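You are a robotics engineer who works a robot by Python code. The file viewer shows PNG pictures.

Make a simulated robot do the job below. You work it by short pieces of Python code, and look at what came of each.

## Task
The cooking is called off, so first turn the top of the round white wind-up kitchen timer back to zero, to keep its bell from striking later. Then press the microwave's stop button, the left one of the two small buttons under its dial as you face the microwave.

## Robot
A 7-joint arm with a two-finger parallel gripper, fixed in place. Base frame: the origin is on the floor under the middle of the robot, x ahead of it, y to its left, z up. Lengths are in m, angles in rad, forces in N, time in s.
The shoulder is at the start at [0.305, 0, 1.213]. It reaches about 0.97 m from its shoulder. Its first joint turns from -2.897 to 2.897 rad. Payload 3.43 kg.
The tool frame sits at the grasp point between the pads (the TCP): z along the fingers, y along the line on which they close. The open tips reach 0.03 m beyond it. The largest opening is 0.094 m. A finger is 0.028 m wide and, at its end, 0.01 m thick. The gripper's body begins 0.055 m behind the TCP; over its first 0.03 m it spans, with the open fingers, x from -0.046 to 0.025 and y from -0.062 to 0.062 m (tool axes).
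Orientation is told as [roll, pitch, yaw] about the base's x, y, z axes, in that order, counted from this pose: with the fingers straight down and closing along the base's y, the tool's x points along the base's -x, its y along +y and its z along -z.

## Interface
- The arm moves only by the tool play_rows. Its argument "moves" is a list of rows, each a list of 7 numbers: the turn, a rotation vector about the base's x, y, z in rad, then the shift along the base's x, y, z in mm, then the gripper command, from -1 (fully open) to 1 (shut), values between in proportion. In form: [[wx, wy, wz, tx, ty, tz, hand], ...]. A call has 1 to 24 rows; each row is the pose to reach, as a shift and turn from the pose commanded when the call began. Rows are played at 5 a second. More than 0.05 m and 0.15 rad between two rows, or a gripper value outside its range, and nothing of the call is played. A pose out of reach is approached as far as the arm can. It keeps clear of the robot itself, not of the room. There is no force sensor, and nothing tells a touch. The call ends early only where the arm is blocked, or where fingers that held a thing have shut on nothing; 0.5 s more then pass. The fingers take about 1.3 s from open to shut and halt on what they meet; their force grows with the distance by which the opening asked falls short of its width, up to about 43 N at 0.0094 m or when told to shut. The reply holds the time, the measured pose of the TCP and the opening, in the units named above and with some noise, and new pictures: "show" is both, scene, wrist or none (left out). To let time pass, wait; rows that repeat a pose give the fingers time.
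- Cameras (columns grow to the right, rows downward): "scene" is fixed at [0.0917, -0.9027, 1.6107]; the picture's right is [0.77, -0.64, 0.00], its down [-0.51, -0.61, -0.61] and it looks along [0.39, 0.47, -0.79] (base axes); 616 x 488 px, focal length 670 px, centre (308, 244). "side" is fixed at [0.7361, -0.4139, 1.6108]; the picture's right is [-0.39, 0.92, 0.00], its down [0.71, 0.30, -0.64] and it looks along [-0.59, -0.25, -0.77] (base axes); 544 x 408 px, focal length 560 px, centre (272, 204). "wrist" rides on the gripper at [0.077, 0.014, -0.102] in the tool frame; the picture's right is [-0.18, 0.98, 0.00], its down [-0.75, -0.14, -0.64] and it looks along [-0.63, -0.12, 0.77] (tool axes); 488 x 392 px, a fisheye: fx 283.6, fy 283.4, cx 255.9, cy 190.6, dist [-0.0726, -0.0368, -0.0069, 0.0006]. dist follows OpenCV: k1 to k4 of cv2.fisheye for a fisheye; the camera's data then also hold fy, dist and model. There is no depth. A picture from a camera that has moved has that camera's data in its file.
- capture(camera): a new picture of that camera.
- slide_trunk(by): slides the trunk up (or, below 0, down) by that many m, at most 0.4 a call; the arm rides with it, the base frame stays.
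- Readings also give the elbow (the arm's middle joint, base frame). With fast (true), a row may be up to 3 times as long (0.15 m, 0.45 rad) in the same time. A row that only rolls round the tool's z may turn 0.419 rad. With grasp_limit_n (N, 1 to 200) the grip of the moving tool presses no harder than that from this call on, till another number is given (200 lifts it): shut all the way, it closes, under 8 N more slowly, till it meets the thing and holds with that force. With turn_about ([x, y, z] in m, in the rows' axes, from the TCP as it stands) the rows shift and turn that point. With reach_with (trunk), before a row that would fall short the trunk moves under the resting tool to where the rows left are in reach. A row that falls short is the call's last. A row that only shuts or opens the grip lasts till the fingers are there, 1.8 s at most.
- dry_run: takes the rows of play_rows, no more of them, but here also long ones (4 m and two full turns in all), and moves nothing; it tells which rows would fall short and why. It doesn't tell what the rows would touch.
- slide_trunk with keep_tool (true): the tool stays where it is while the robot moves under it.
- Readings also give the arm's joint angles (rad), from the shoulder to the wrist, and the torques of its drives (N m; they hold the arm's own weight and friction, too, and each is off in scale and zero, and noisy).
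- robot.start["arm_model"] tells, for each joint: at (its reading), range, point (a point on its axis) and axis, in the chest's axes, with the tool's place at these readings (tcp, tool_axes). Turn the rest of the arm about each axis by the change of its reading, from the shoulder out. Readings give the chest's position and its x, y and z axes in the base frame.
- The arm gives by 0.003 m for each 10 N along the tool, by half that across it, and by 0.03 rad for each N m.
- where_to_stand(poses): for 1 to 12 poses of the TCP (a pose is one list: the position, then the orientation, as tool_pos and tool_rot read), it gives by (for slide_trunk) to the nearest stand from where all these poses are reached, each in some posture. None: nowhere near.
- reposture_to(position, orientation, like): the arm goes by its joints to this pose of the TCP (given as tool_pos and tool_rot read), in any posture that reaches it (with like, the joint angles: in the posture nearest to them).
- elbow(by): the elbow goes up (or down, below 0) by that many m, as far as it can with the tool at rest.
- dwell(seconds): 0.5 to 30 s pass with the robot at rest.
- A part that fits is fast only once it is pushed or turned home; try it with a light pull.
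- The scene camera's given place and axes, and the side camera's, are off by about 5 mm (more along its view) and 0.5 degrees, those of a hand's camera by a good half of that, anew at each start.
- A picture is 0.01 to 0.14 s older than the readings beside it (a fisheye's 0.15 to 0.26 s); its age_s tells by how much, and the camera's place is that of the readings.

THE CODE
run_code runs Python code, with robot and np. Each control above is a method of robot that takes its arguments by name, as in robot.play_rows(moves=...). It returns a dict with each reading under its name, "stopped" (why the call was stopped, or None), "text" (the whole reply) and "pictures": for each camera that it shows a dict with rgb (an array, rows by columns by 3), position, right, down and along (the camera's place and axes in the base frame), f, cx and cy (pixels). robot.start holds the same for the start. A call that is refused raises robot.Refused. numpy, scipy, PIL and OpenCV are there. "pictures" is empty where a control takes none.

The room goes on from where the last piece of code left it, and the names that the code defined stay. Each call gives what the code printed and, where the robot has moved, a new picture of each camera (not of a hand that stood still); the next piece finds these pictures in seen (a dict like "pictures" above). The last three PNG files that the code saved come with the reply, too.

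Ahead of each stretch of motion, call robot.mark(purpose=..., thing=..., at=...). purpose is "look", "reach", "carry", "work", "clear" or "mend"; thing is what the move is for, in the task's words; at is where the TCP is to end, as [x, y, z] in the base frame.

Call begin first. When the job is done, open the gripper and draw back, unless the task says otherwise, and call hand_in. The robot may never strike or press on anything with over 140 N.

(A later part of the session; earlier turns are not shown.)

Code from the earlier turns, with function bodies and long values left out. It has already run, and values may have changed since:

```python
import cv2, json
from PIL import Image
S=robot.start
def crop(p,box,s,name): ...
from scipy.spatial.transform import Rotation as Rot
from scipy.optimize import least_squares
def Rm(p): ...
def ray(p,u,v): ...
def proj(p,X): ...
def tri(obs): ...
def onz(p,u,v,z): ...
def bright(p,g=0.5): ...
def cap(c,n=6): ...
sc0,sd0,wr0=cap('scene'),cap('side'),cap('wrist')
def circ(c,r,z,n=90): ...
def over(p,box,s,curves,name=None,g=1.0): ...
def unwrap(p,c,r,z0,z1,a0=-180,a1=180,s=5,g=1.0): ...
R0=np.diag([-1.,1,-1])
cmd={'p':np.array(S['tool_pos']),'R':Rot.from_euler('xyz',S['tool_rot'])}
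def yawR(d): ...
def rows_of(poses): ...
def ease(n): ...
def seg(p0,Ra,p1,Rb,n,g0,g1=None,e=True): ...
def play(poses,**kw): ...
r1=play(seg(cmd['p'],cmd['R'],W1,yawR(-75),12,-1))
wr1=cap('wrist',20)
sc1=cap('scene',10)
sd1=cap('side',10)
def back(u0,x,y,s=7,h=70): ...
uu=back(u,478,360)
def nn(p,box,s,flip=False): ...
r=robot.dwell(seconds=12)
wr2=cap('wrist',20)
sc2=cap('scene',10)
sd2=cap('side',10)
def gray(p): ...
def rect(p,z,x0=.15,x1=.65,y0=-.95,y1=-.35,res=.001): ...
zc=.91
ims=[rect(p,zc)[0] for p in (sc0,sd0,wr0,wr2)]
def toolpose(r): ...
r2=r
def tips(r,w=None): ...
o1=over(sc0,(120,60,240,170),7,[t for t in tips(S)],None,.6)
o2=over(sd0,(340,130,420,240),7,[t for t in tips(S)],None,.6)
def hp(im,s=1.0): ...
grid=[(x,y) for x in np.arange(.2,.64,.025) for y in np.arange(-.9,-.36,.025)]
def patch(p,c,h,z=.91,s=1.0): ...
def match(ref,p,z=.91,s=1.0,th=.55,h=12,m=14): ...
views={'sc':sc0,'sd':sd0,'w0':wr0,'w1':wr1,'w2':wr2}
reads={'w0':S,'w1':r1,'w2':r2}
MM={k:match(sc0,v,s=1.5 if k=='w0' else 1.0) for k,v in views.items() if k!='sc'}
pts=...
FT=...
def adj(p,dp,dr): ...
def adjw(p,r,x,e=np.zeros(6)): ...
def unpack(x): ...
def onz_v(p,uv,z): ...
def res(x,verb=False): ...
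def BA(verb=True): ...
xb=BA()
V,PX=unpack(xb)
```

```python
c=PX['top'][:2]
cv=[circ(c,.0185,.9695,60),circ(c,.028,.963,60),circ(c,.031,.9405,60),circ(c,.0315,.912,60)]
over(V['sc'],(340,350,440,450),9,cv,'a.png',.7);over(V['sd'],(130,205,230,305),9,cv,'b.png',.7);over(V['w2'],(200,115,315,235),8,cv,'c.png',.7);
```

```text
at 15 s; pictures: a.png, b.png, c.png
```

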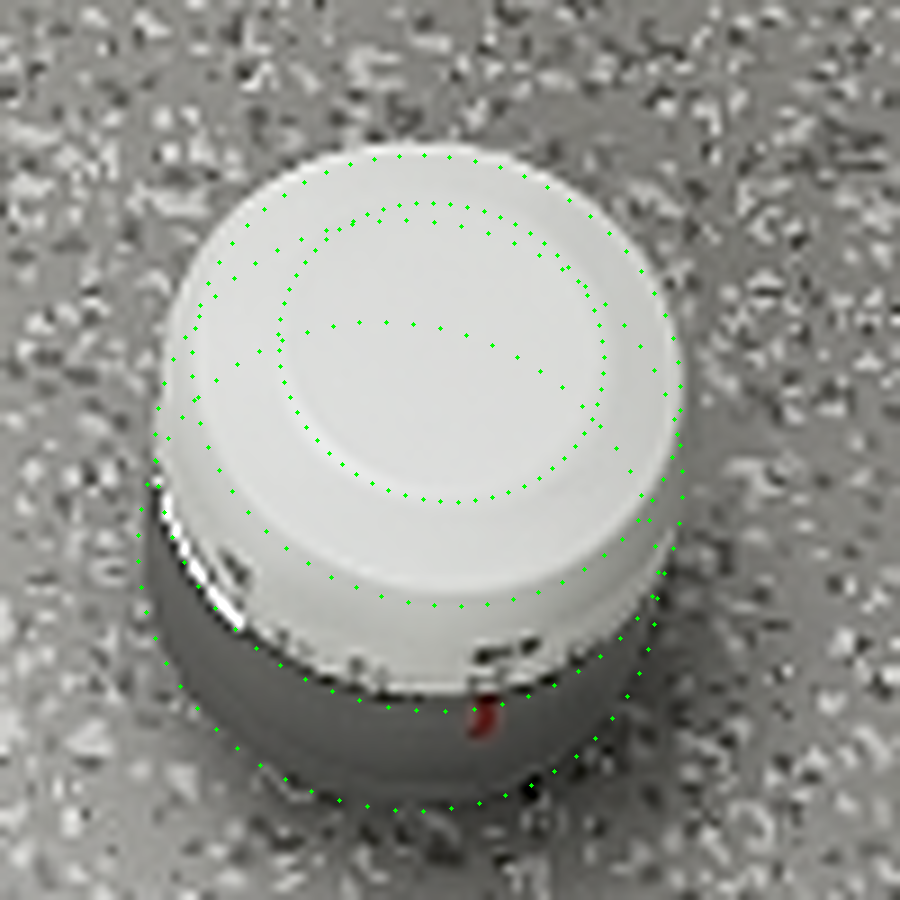

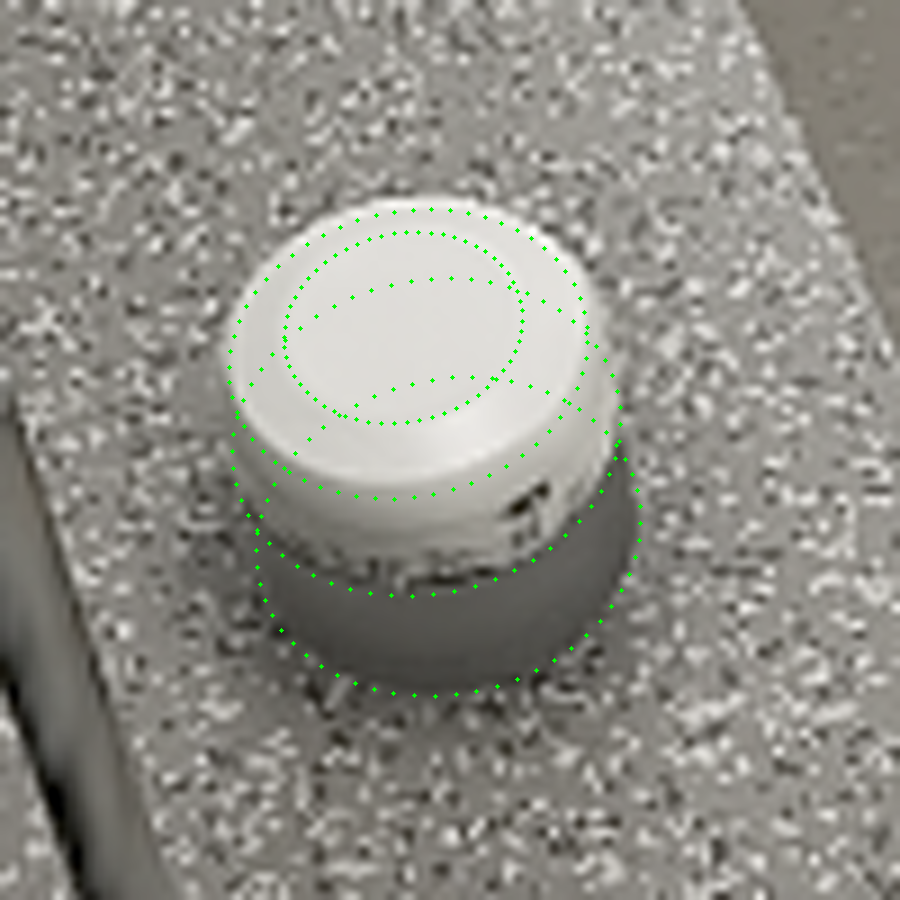

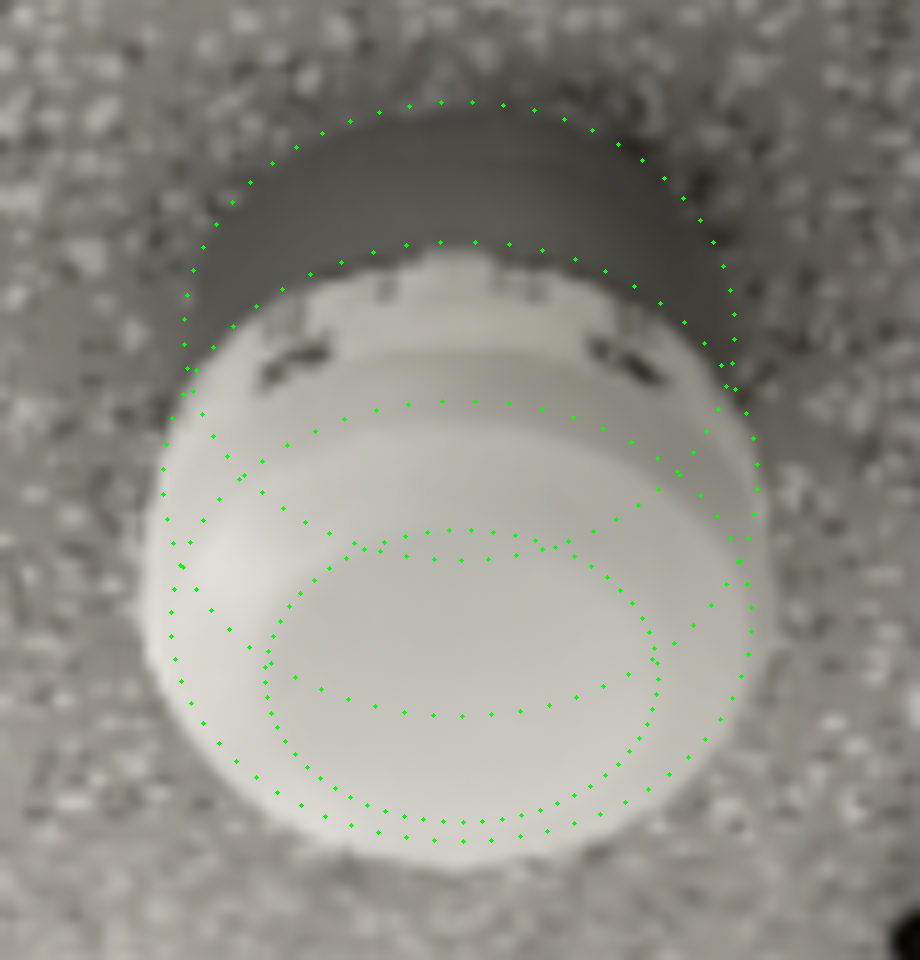

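```python
def bez(P_,Ra,Rb,n,g0,g1=None,rf=1.0):
    g1=g0 if g1 is None else g1
    from math import comb
    m=len(P_)-1; rv=(Rb*Ra.inv()).as_rotvec(); out=[]
    for t in ease(n):
        p=sum(comb(m,i)*(1-t)**(m-i)*t**i*np.array(q,float) for i,q in enumerate(P_))
        out.append((p,Rot.from_rotvec(rv*min(1,t/rf))*Ra,g0+(g1-g0)*min(1,t/rf)))
    return out
G=np.array([.3521,-.7219,.977]); Y0=-50
robot.mark(purpose='reach',thing='top of the kitchen timer',at=G.tolist())
r3=play(bez([cmd['p'],[G[0],G[1],1.028],G],cmd['R'],yawR(Y0),7,-1,rf=.8))
wr3,sc3,sd3=cap('wrist',12),cap('scene'),cap('side')
views['w3']=wr3; reads['w3']=r3; MM['w3']=match(sc0,wr3); print(len(MM['w3']))
xb=BA(False); V,PX=unpack(xb); print(xb[:18].reshape(3,6),xb[18:20],xb[20:44].reshape(-1,6),PX)
c=PX['top'][:2];zt=PX['top'][2]
cv=[circ(c,.0185,zt,60),circ(c,.0285,zt-.003,60),circ(c,.0305,zt-.0265,60)]
over(V['w3'],(150,50,380,260),5,cv,'a.png',.7)
over(sc3,(310,310,470,470),6,[],'b.png',.6);
```

```text
clock: 17.5
tool_pos: [0.3522, -0.7195, 0.9779]
tool_rot: [0.0, -0.001, -0.874]
grip_width: 0.0942
joint angles: [1.093, 1.508, 1.517, 0.883, -1.487, -1.573, -1.1]
joint torques: [1.44, 34.62, -6.93, 2.05, 0.02, -0.18, -0.27]
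elbow: [0.4546, -0.3746, 1.1908]
joints allow a turn about the tool's z of: [4.014, -1.92]
trunk travel left (down, up): [-0.324, 0.166]
chest position: [0.3065, -0.0011, 1.2113]
chest axes: [[1.0, 0.0, -0.0012], [0.0, 1.0, 0.0011], [0.0012, -0.0011, 1.0]]
48
[[ 0.0036 -0.0028 -0.0073  0.0079 -0.0024  0.0037]
 [-0.0046 -0.0033 -0.0038  0.0019  0.0032 -0.0065]
 [-0.0027 -0.0008  0.0075 -0.0022 -0.0026  0.0021]] [0.9089 0.0132] [[ 0.     -0.0005 -0.     -0.0005  0.0012 -0.0001]
 [ 0.0004  0.0002  0.0009 -0.0023 -0.002   0.0067]
 [ 0.0002  0.     -0.001   0.0005  0.0007 -0.0009]
 [-0.0009  0.0002  0.0001  0.0002  0.0002 -0.0014]] {'top': array([ 0.3526, -0.7215,  0.9695]), 'htop': array([ 0.486 , -0.6772,  1.1482]), 'hbot': array([ 0.4864, -0.678 ,  0.9679])}
at 17 s; pictures: scene, wrist, side, a.png, b.png
```

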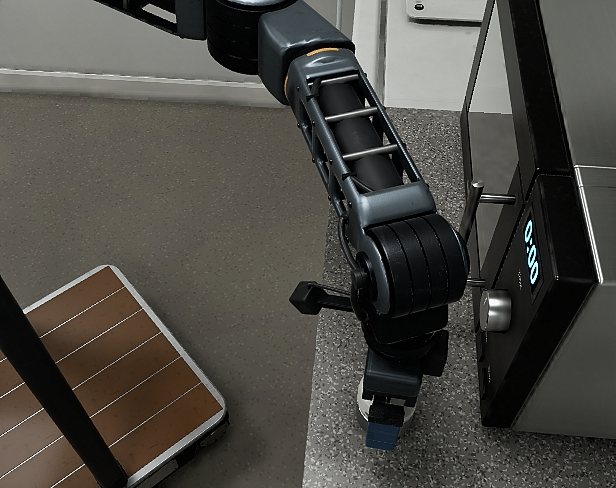

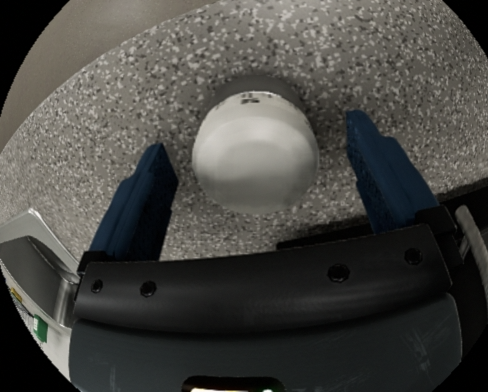

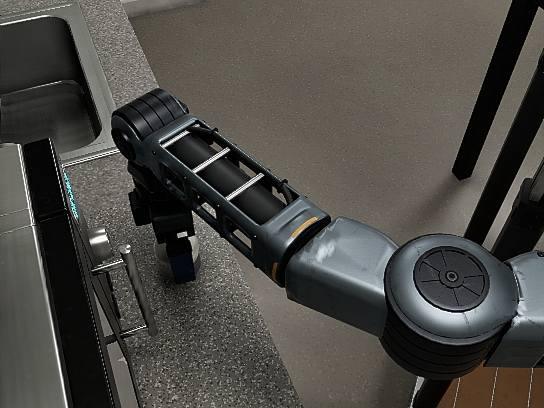

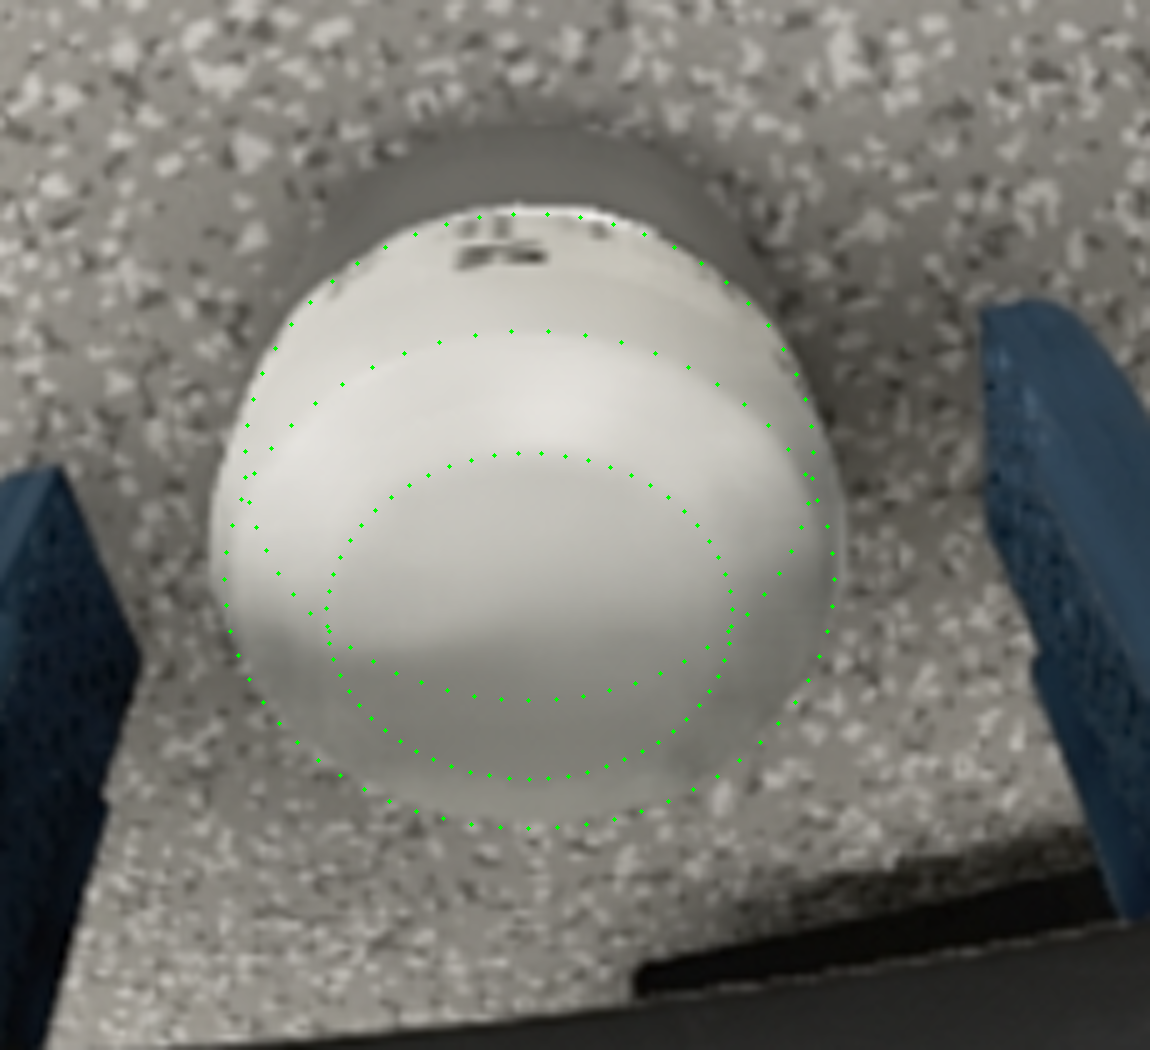

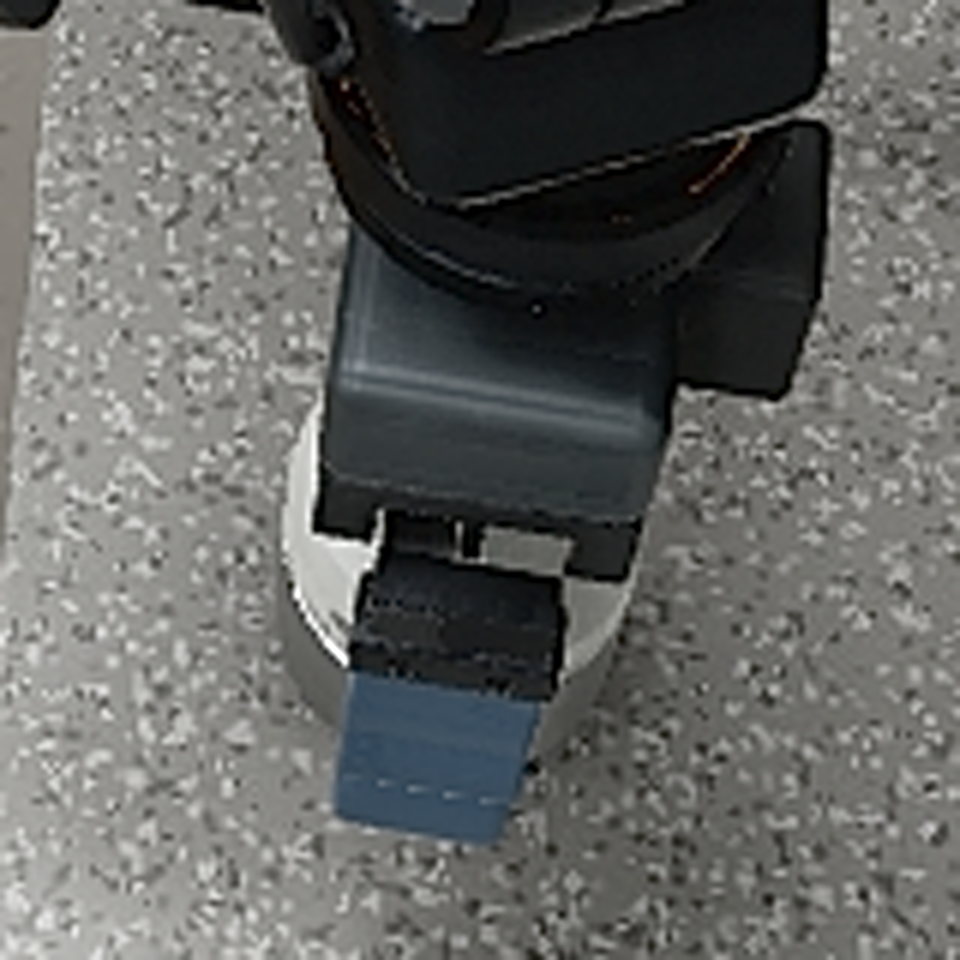

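```python
G2=G+[.0006,-.0014,-.0003]
robot.mark(purpose='reach',thing='top of the kitchen timer',at=G2.tolist())
r4=play([(G2,yawR(Y0),-.6),(G2,yawR(Y0),1)],grasp_limit_n=15)
wr4,sc4=cap('wrist',8),cap('scene')
if .054<r4['grip_width']<.066 and r4['stopped'] is None:
    G3=G2+[0,0,-.001]
    robot.mark(purpose='work',thing='top of the kitchen timer',at=G3.tolist())
    r5=play(seg(G3,cmd['R'],G3,yawR(Y0+50),9,1))
    wr5,sc5,sd5=cap('wrist',8),cap('scene',8),cap('side')
    Image.fromarray(np.hstack([over(p,(340,360,440,460),8,[],None,.6) for p in (sc4,sc5)])).save('a.png')
    Image.fromarray(np.hstack([over(p,(160,50,360,230),4,[],None,.7)[::-1,::-1] for p in (wr4,wr5)])).save('b.png')
```

```text
clock: 20.4
tool_pos: [0.3525, -0.7224, 0.9788]
tool_rot: [0.002, 0.001, -0.874]
grip_width: 0.0615
joint angles: [1.101, 1.506, 1.513, 0.864, -1.485, -1.574, -1.087]
joint torques: [0.85, 35.07, -7.11, 2.34, 0.12, -0.19, -0.3]
elbow: [0.454, -0.3751, 1.1859]
joints allow a turn about the tool's z of: [4.014, -1.92]
trunk travel left (down, up): [-0.324, 0.166]
chest position: [0.3064, -0.0011, 1.2113]
chest axes: [[1.0, 0.0, -0.0012], [0.0, 1.0, 0.0011], [0.0012, -0.0011, 1.0]]
clock: 22.5
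tool_pos: [0.352, -0.7227, 0.9787]
tool_rot: [0.002, -0.004, -0.003]
grip_width: 0.0615
joint angles: [1.105, 1.503, 1.492, 0.864, -1.463, -1.588, -1.96]
joint torques: [1.22, 32.65, -6.61, 2.38, 0.1, -0.18, -0.29]
elbow: [0.4515, -0.3773, 1.1842]
joints allow a turn about the tool's z of: [4.887, -1.047]
trunk travel left (down, up): [-0.324, 0.166]
chest position: [0.3071, -0.0017, 1.2076]
chest axes: [[1.0, 0.0, -0.0012], [0.0, 1.0, 0.001], [0.0012, -0.001, 1.0]]
at 22 s; pictures: scene, wrist, side, a.png, b.png
```

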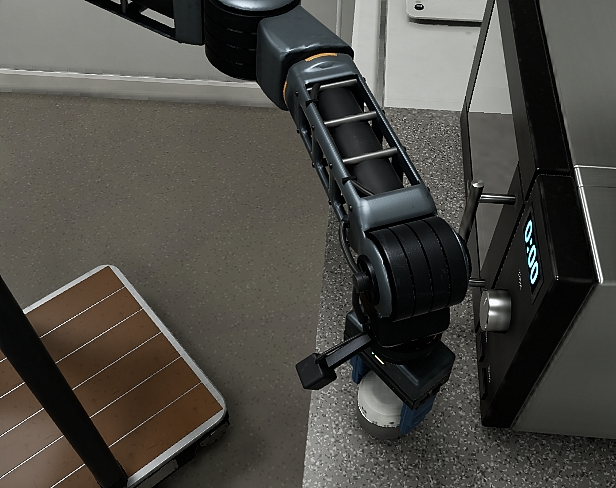

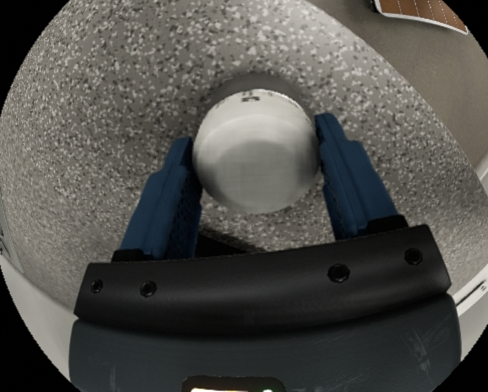

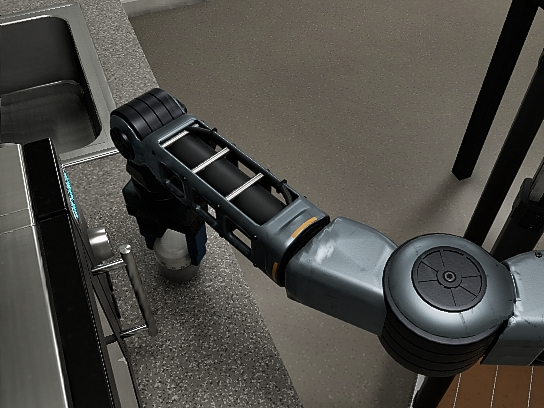

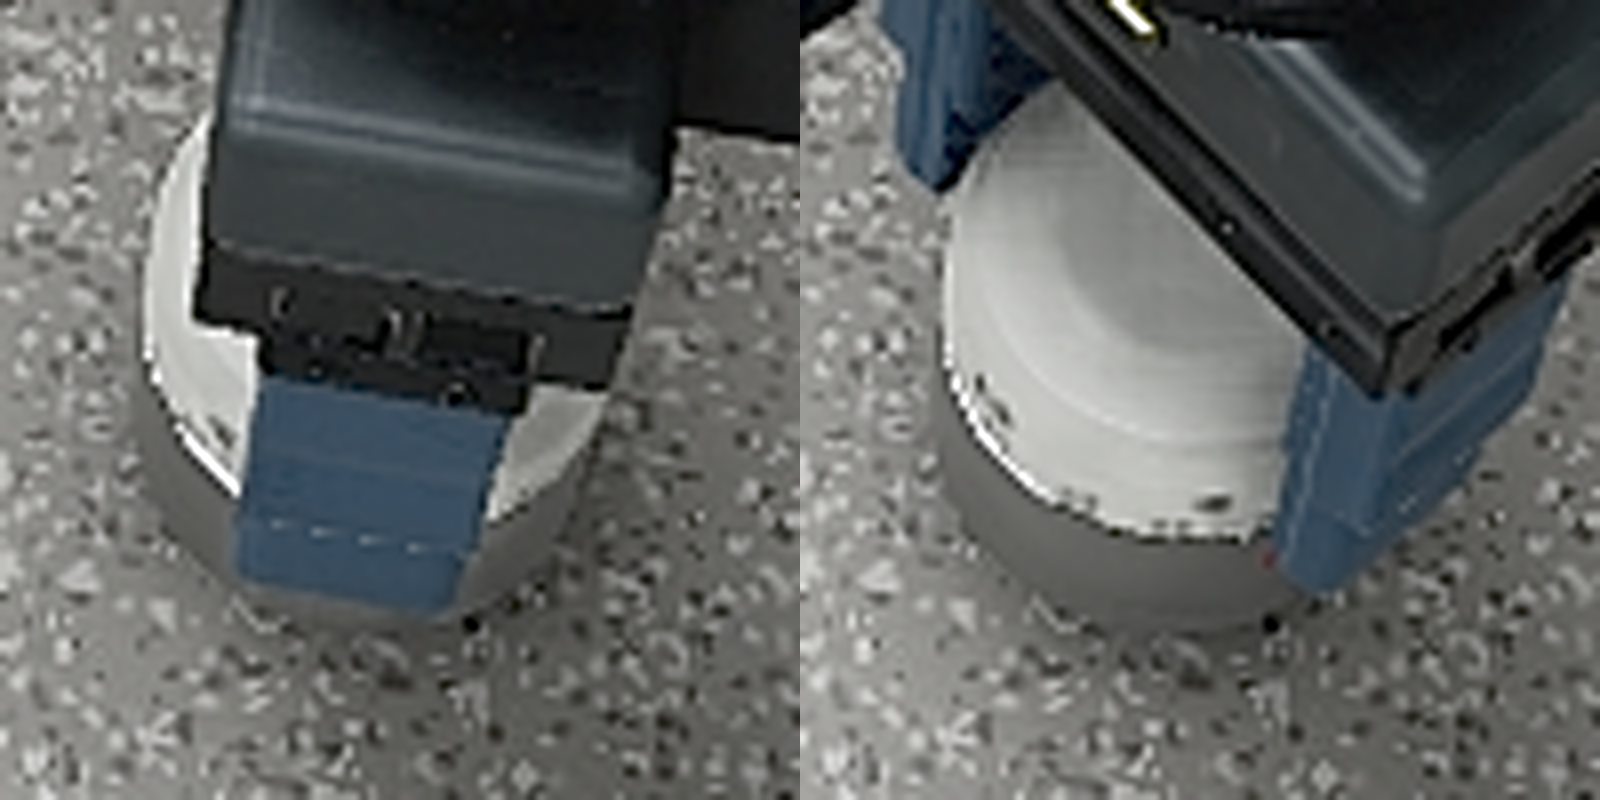

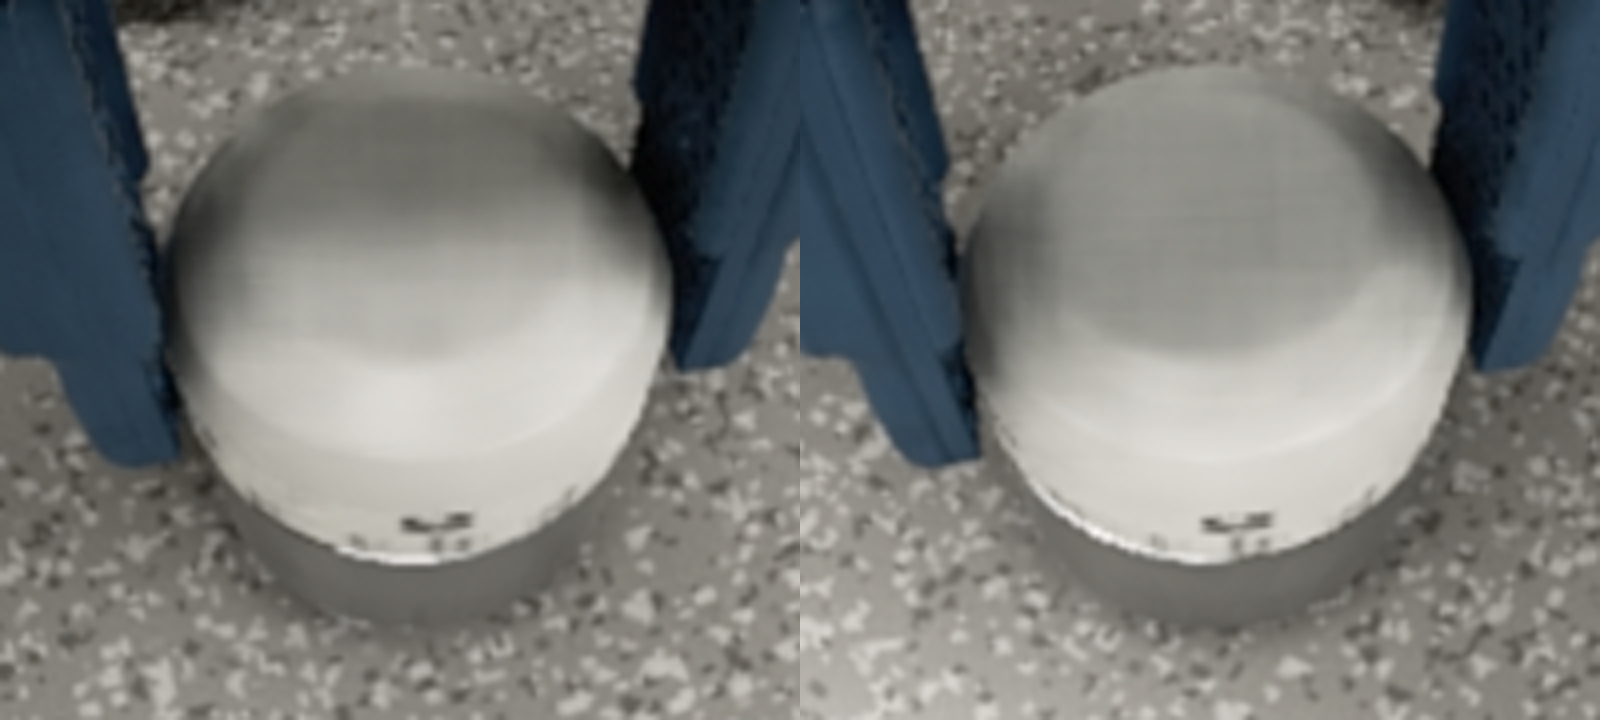

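```python
def asc(p): return adj(p,xb[0:3],xb[3:6])
def asd(p): return adj(p,xb[6:9],xb[9:12])
c=PX['top'][:2]
Image.fromarray(np.vstack([unwrap(asc(p),c,.0308,.928,.962,150,290,10,.7) for p in (sc2,sc5)])).save('a.png')
Image.fromarray(np.vstack([nn(sc2,(352,398,422,442),18),nn(sc5,(352,398,422,442),18)])).save('b.png')
```

```text
at 22 s; pictures: a.png, b.png
```

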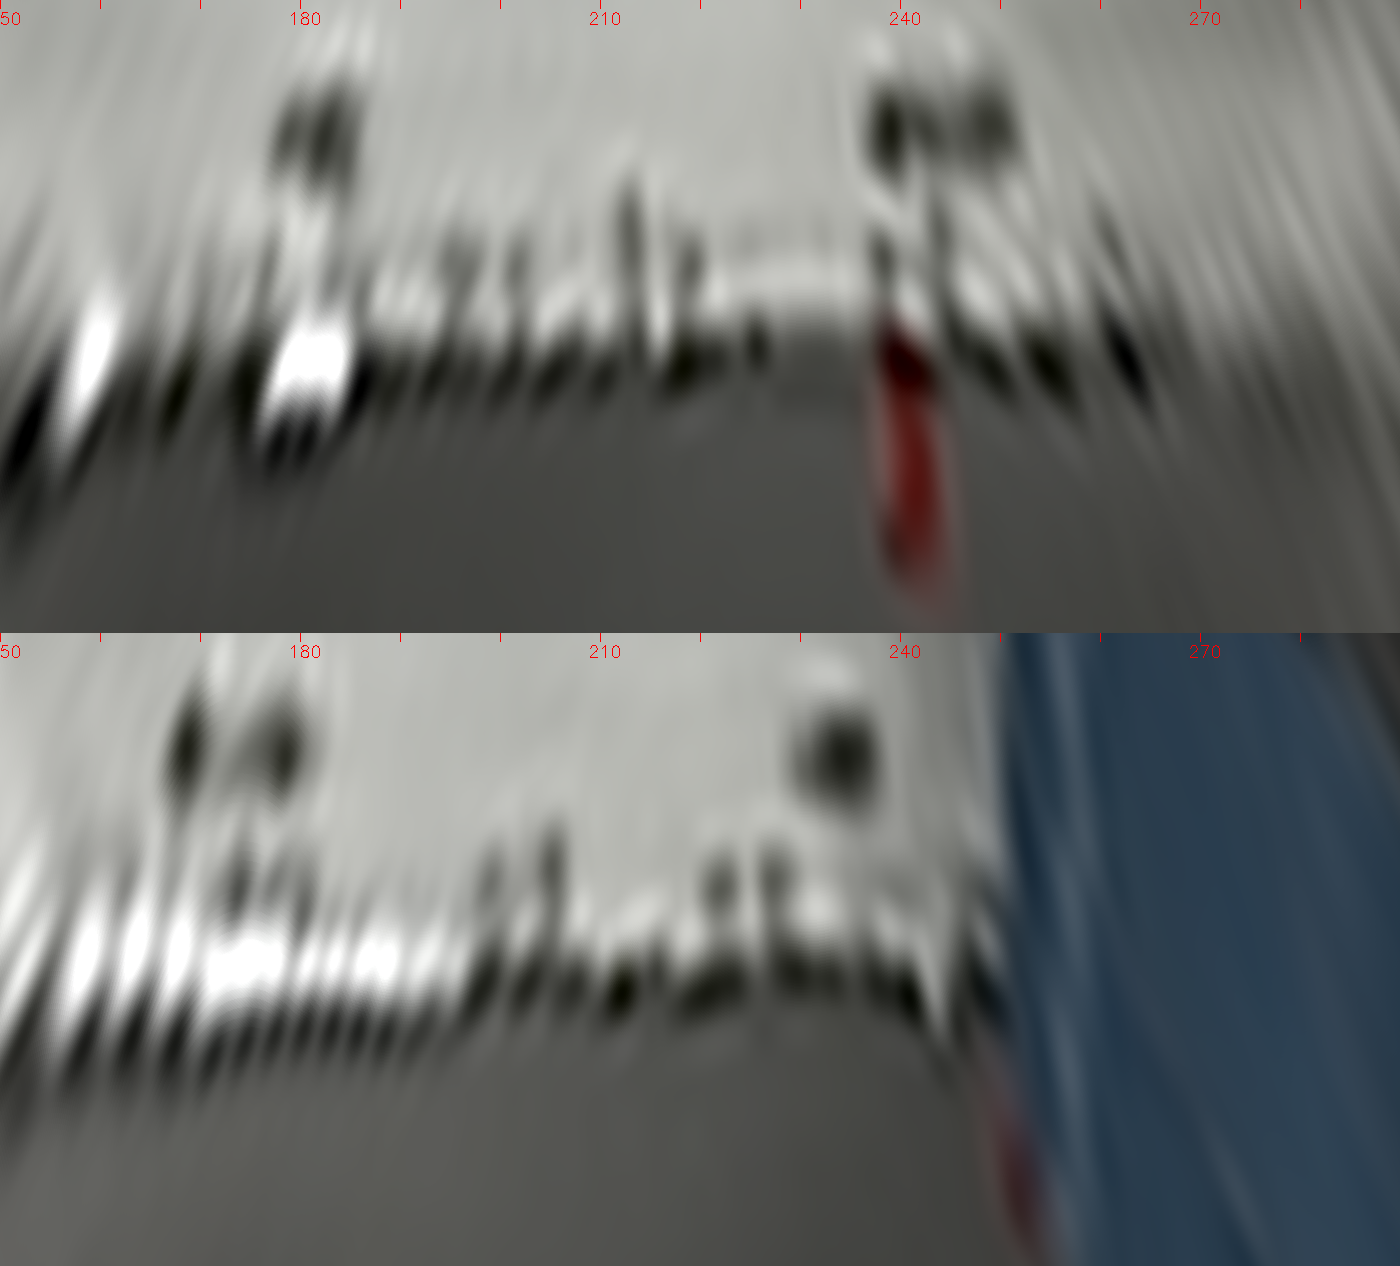

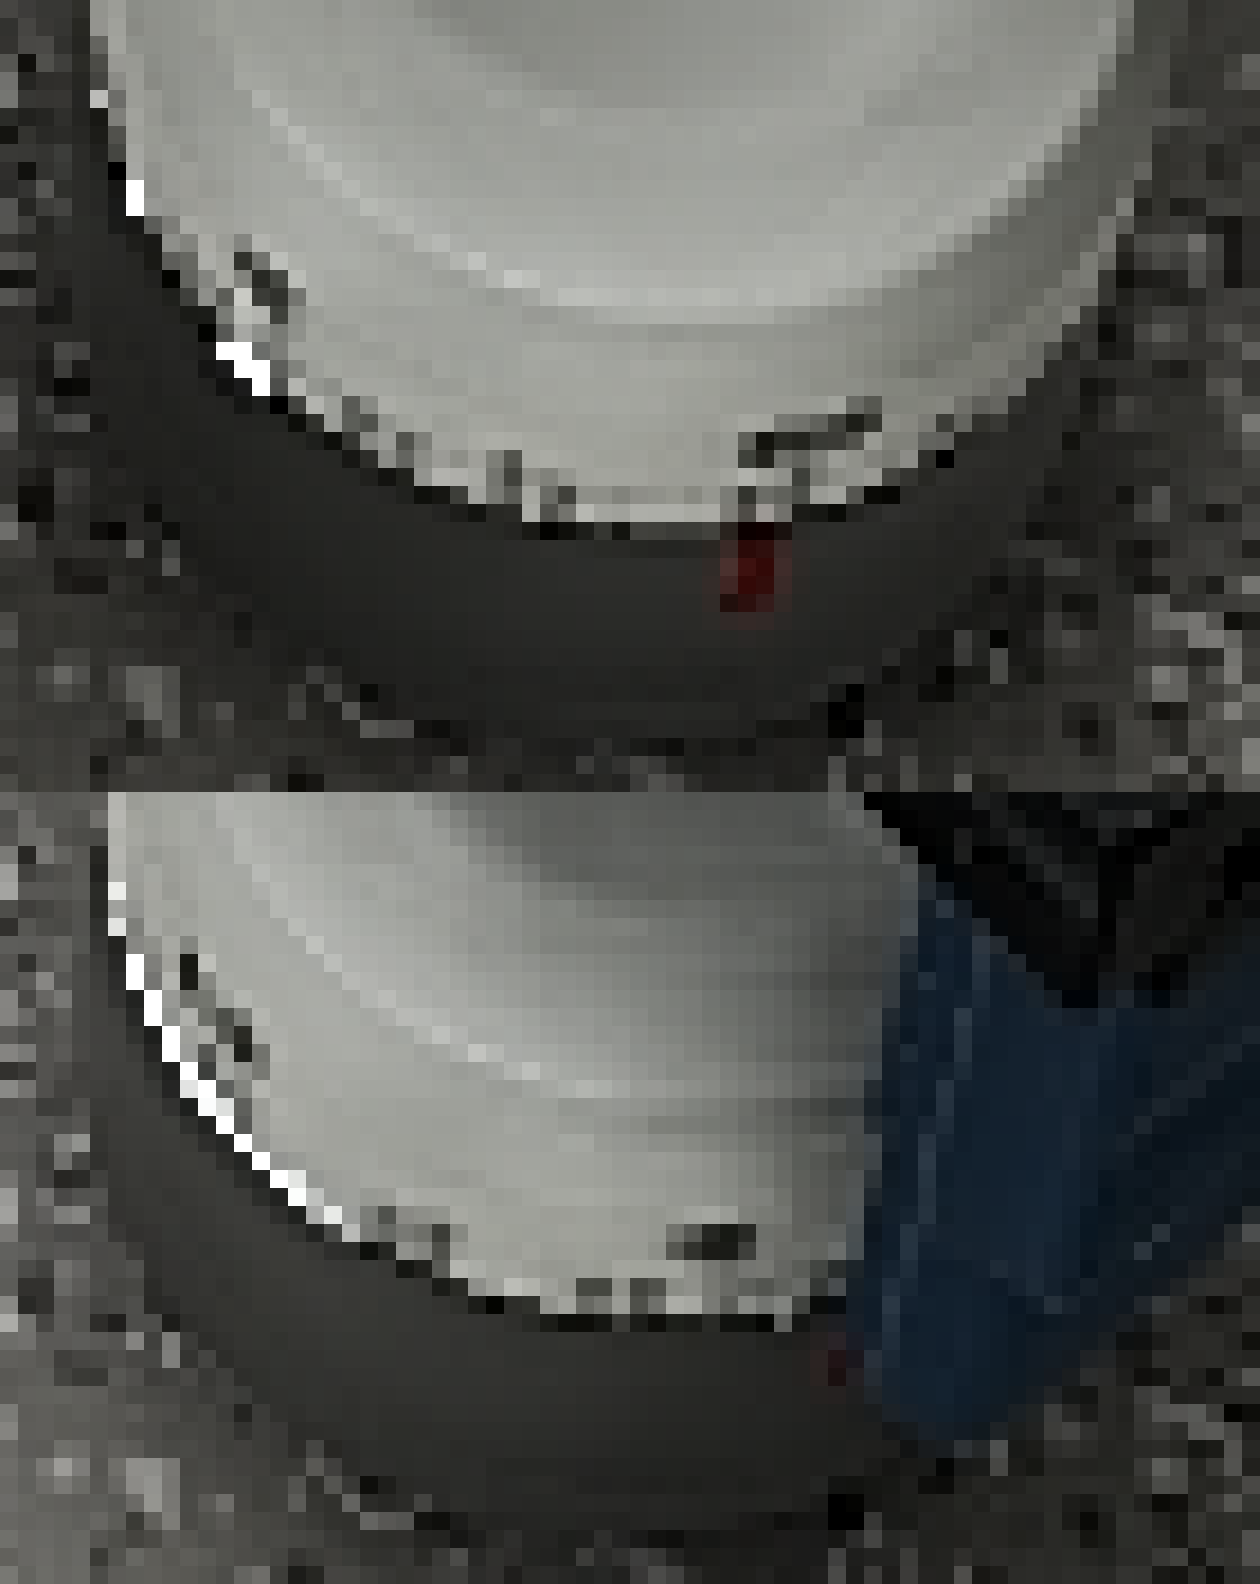

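```python
G4=G3+[0,0,-.0015]
robot.mark(purpose='work',thing='top of the kitchen timer',at=G4.tolist())
r6=play([(G4,yawR(0.5),1)]+seg(G4,yawR(.5),G4,yawR(18),5,1))
wr6,sc6,sd6=cap('wrist',8),cap('scene',8),cap('side')
Image.fromarray(np.vstack([unwrap(asc(p),c,.0308,.928,.962,150,290,10,.7) for p in (sc5,sc6)])).save('a.png')
Image.fromarray(np.vstack([nn(sc5,(352,398,422,442),18),nn(sc6,(352,398,422,442),18)])).save('b.png')
```

```text
clock: 24.0
tool_pos: [0.3516, -0.7227, 0.9775]
tool_rot: [0.001, -0.004, 0.318]
grip_width: 0.0615
joint angles: [1.107, 1.501, 1.494, 0.859, -1.466, -1.587, -2.279]
joint torques: [1.65, 29.74, -5.99, 2.22, 0.08, -0.23, -0.44]
elbow: [0.4508, -0.3755, 1.1854]
joints allow a turn about the tool's z of: [5.236, -0.698]
trunk travel left (down, up): [-0.324, 0.166]
chest position: [0.306, -0.0014, 1.2084]
chest axes: [[1.0, 0.0, -0.0011], [0.0, 1.0, 0.0009], [0.0011, -0.0009, 1.0]]
at 24 s; pictures: scene, wrist, side, a.png, b.png
```

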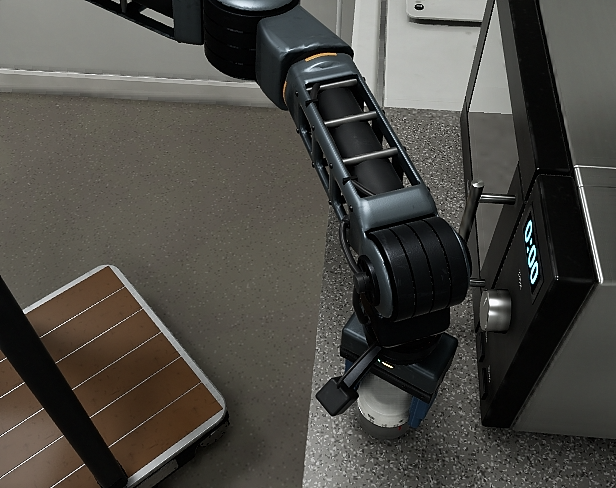

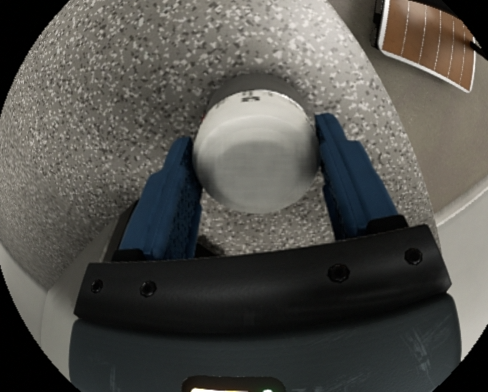

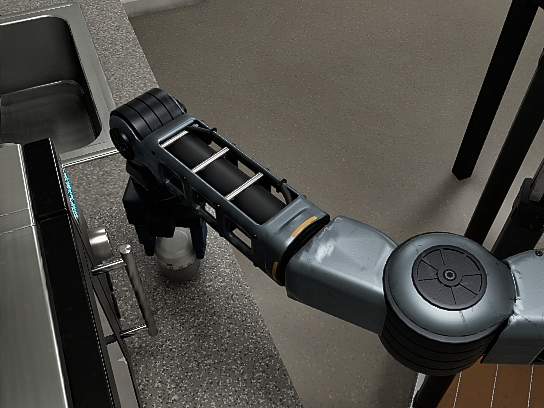

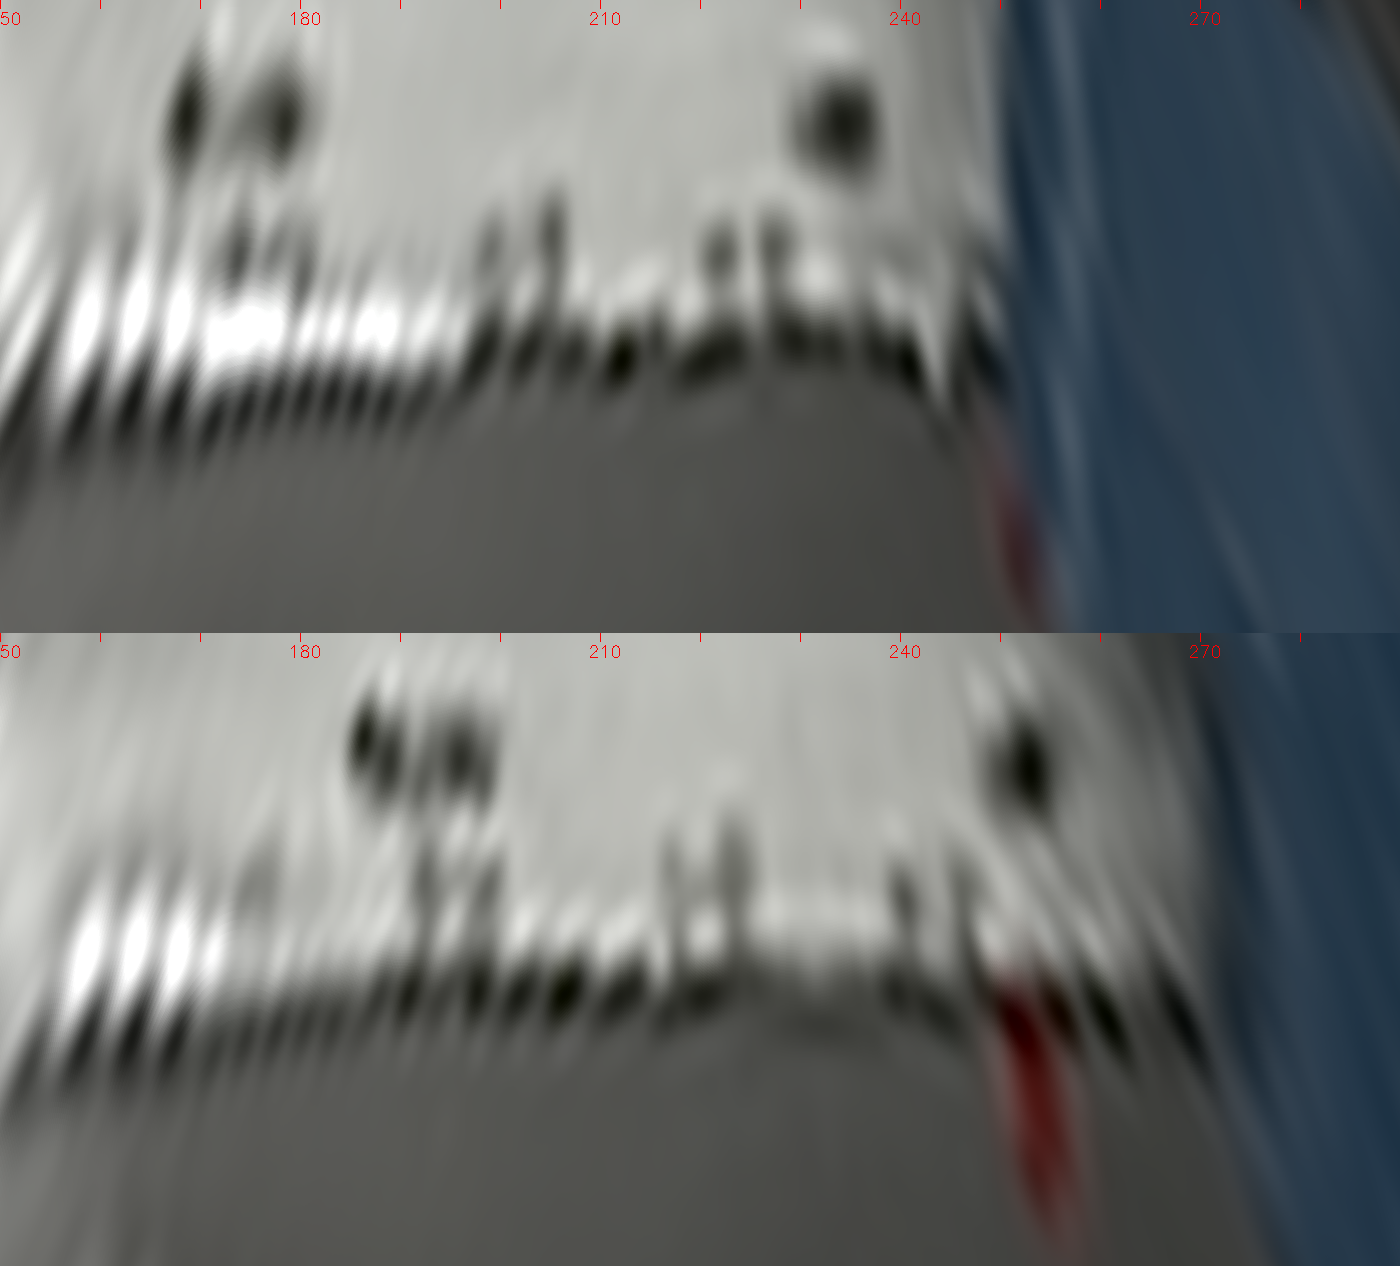

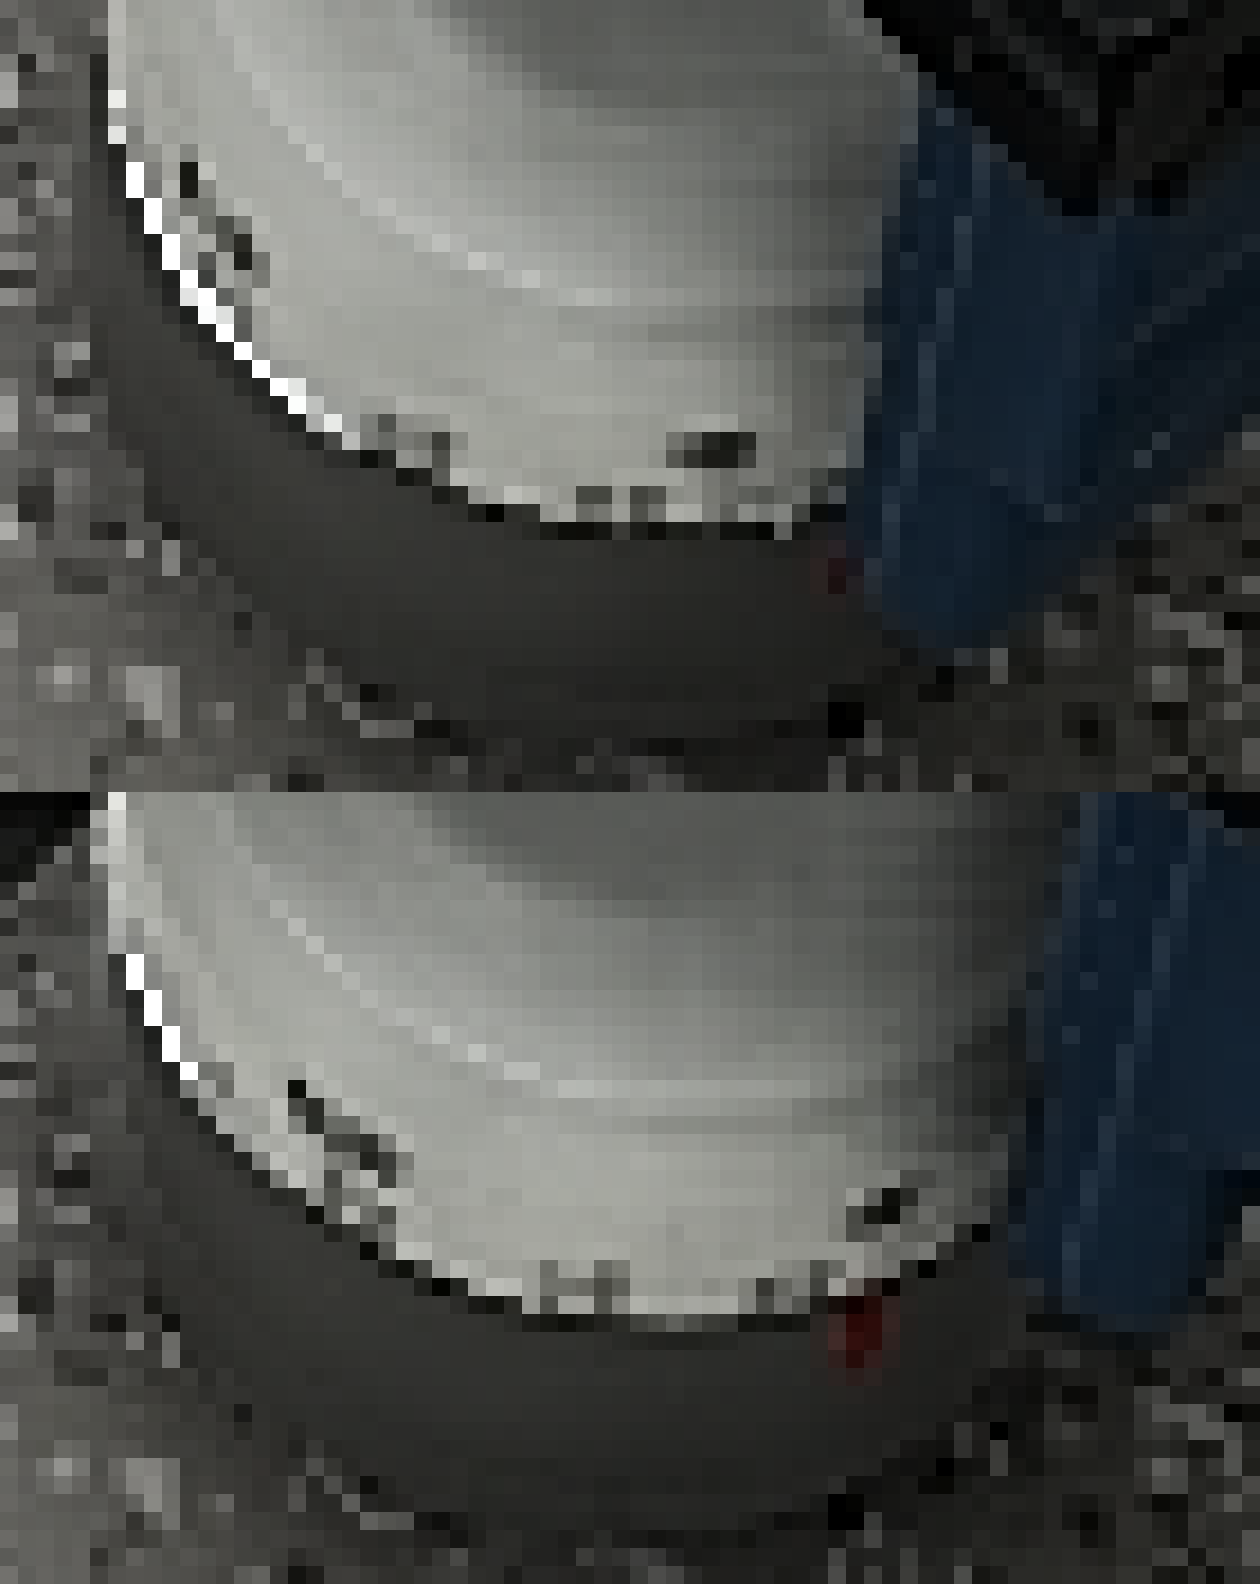

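```python
robot.mark(purpose='work',thing='top of the kitchen timer',at=G4.tolist())
r7=play(seg(G4,cmd['R'],G4,yawR(22),2,1))
wr7,sc7,sd7=cap('wrist',8),cap('scene',8),cap('side')
Image.fromarray(np.vstack([unwrap(asc(p),c,.0308,.928,.962,150,290,10,.7) for p in (sc6,sc7)])).save('a.png')
Image.fromarray(np.vstack([nn(sc6,(352,398,422,442),18),nn(sc7,(352,398,422,442),18)])).save('b.png')
Image.fromarray(np.vstack([unwrap(asd(p),c,.0308,.928,.962,-30,110,10,.7) for p in (sd5,sd7)])).save('c.png')
```

```text
clock: 24.6
tool_pos: [0.3514, -0.7227, 0.9775]
tool_rot: [0.001, -0.002, 0.384]
grip_width: 0.0615
joint angles: [1.107, 1.499, 1.489, 0.859, -1.461, -1.588, -2.344]
joint torques: [1.28, 29.4, -5.76, 2.08, 0.02, -0.18, -0.4]
elbow: [0.4515, -0.3763, 1.1825]
joints allow a turn about the tool's z of: [5.236, -0.698]
trunk travel left (down, up): [-0.324, 0.166]
chest position: [0.306, -0.0014, 1.2084]
chest axes: [[1.0, 0.0, -0.0011], [0.0, 1.0, 0.0009], [0.0011, -0.0009, 1.0]]
at 25 s; pictures: scene, wrist, side, a.png, b.png, c.png
```

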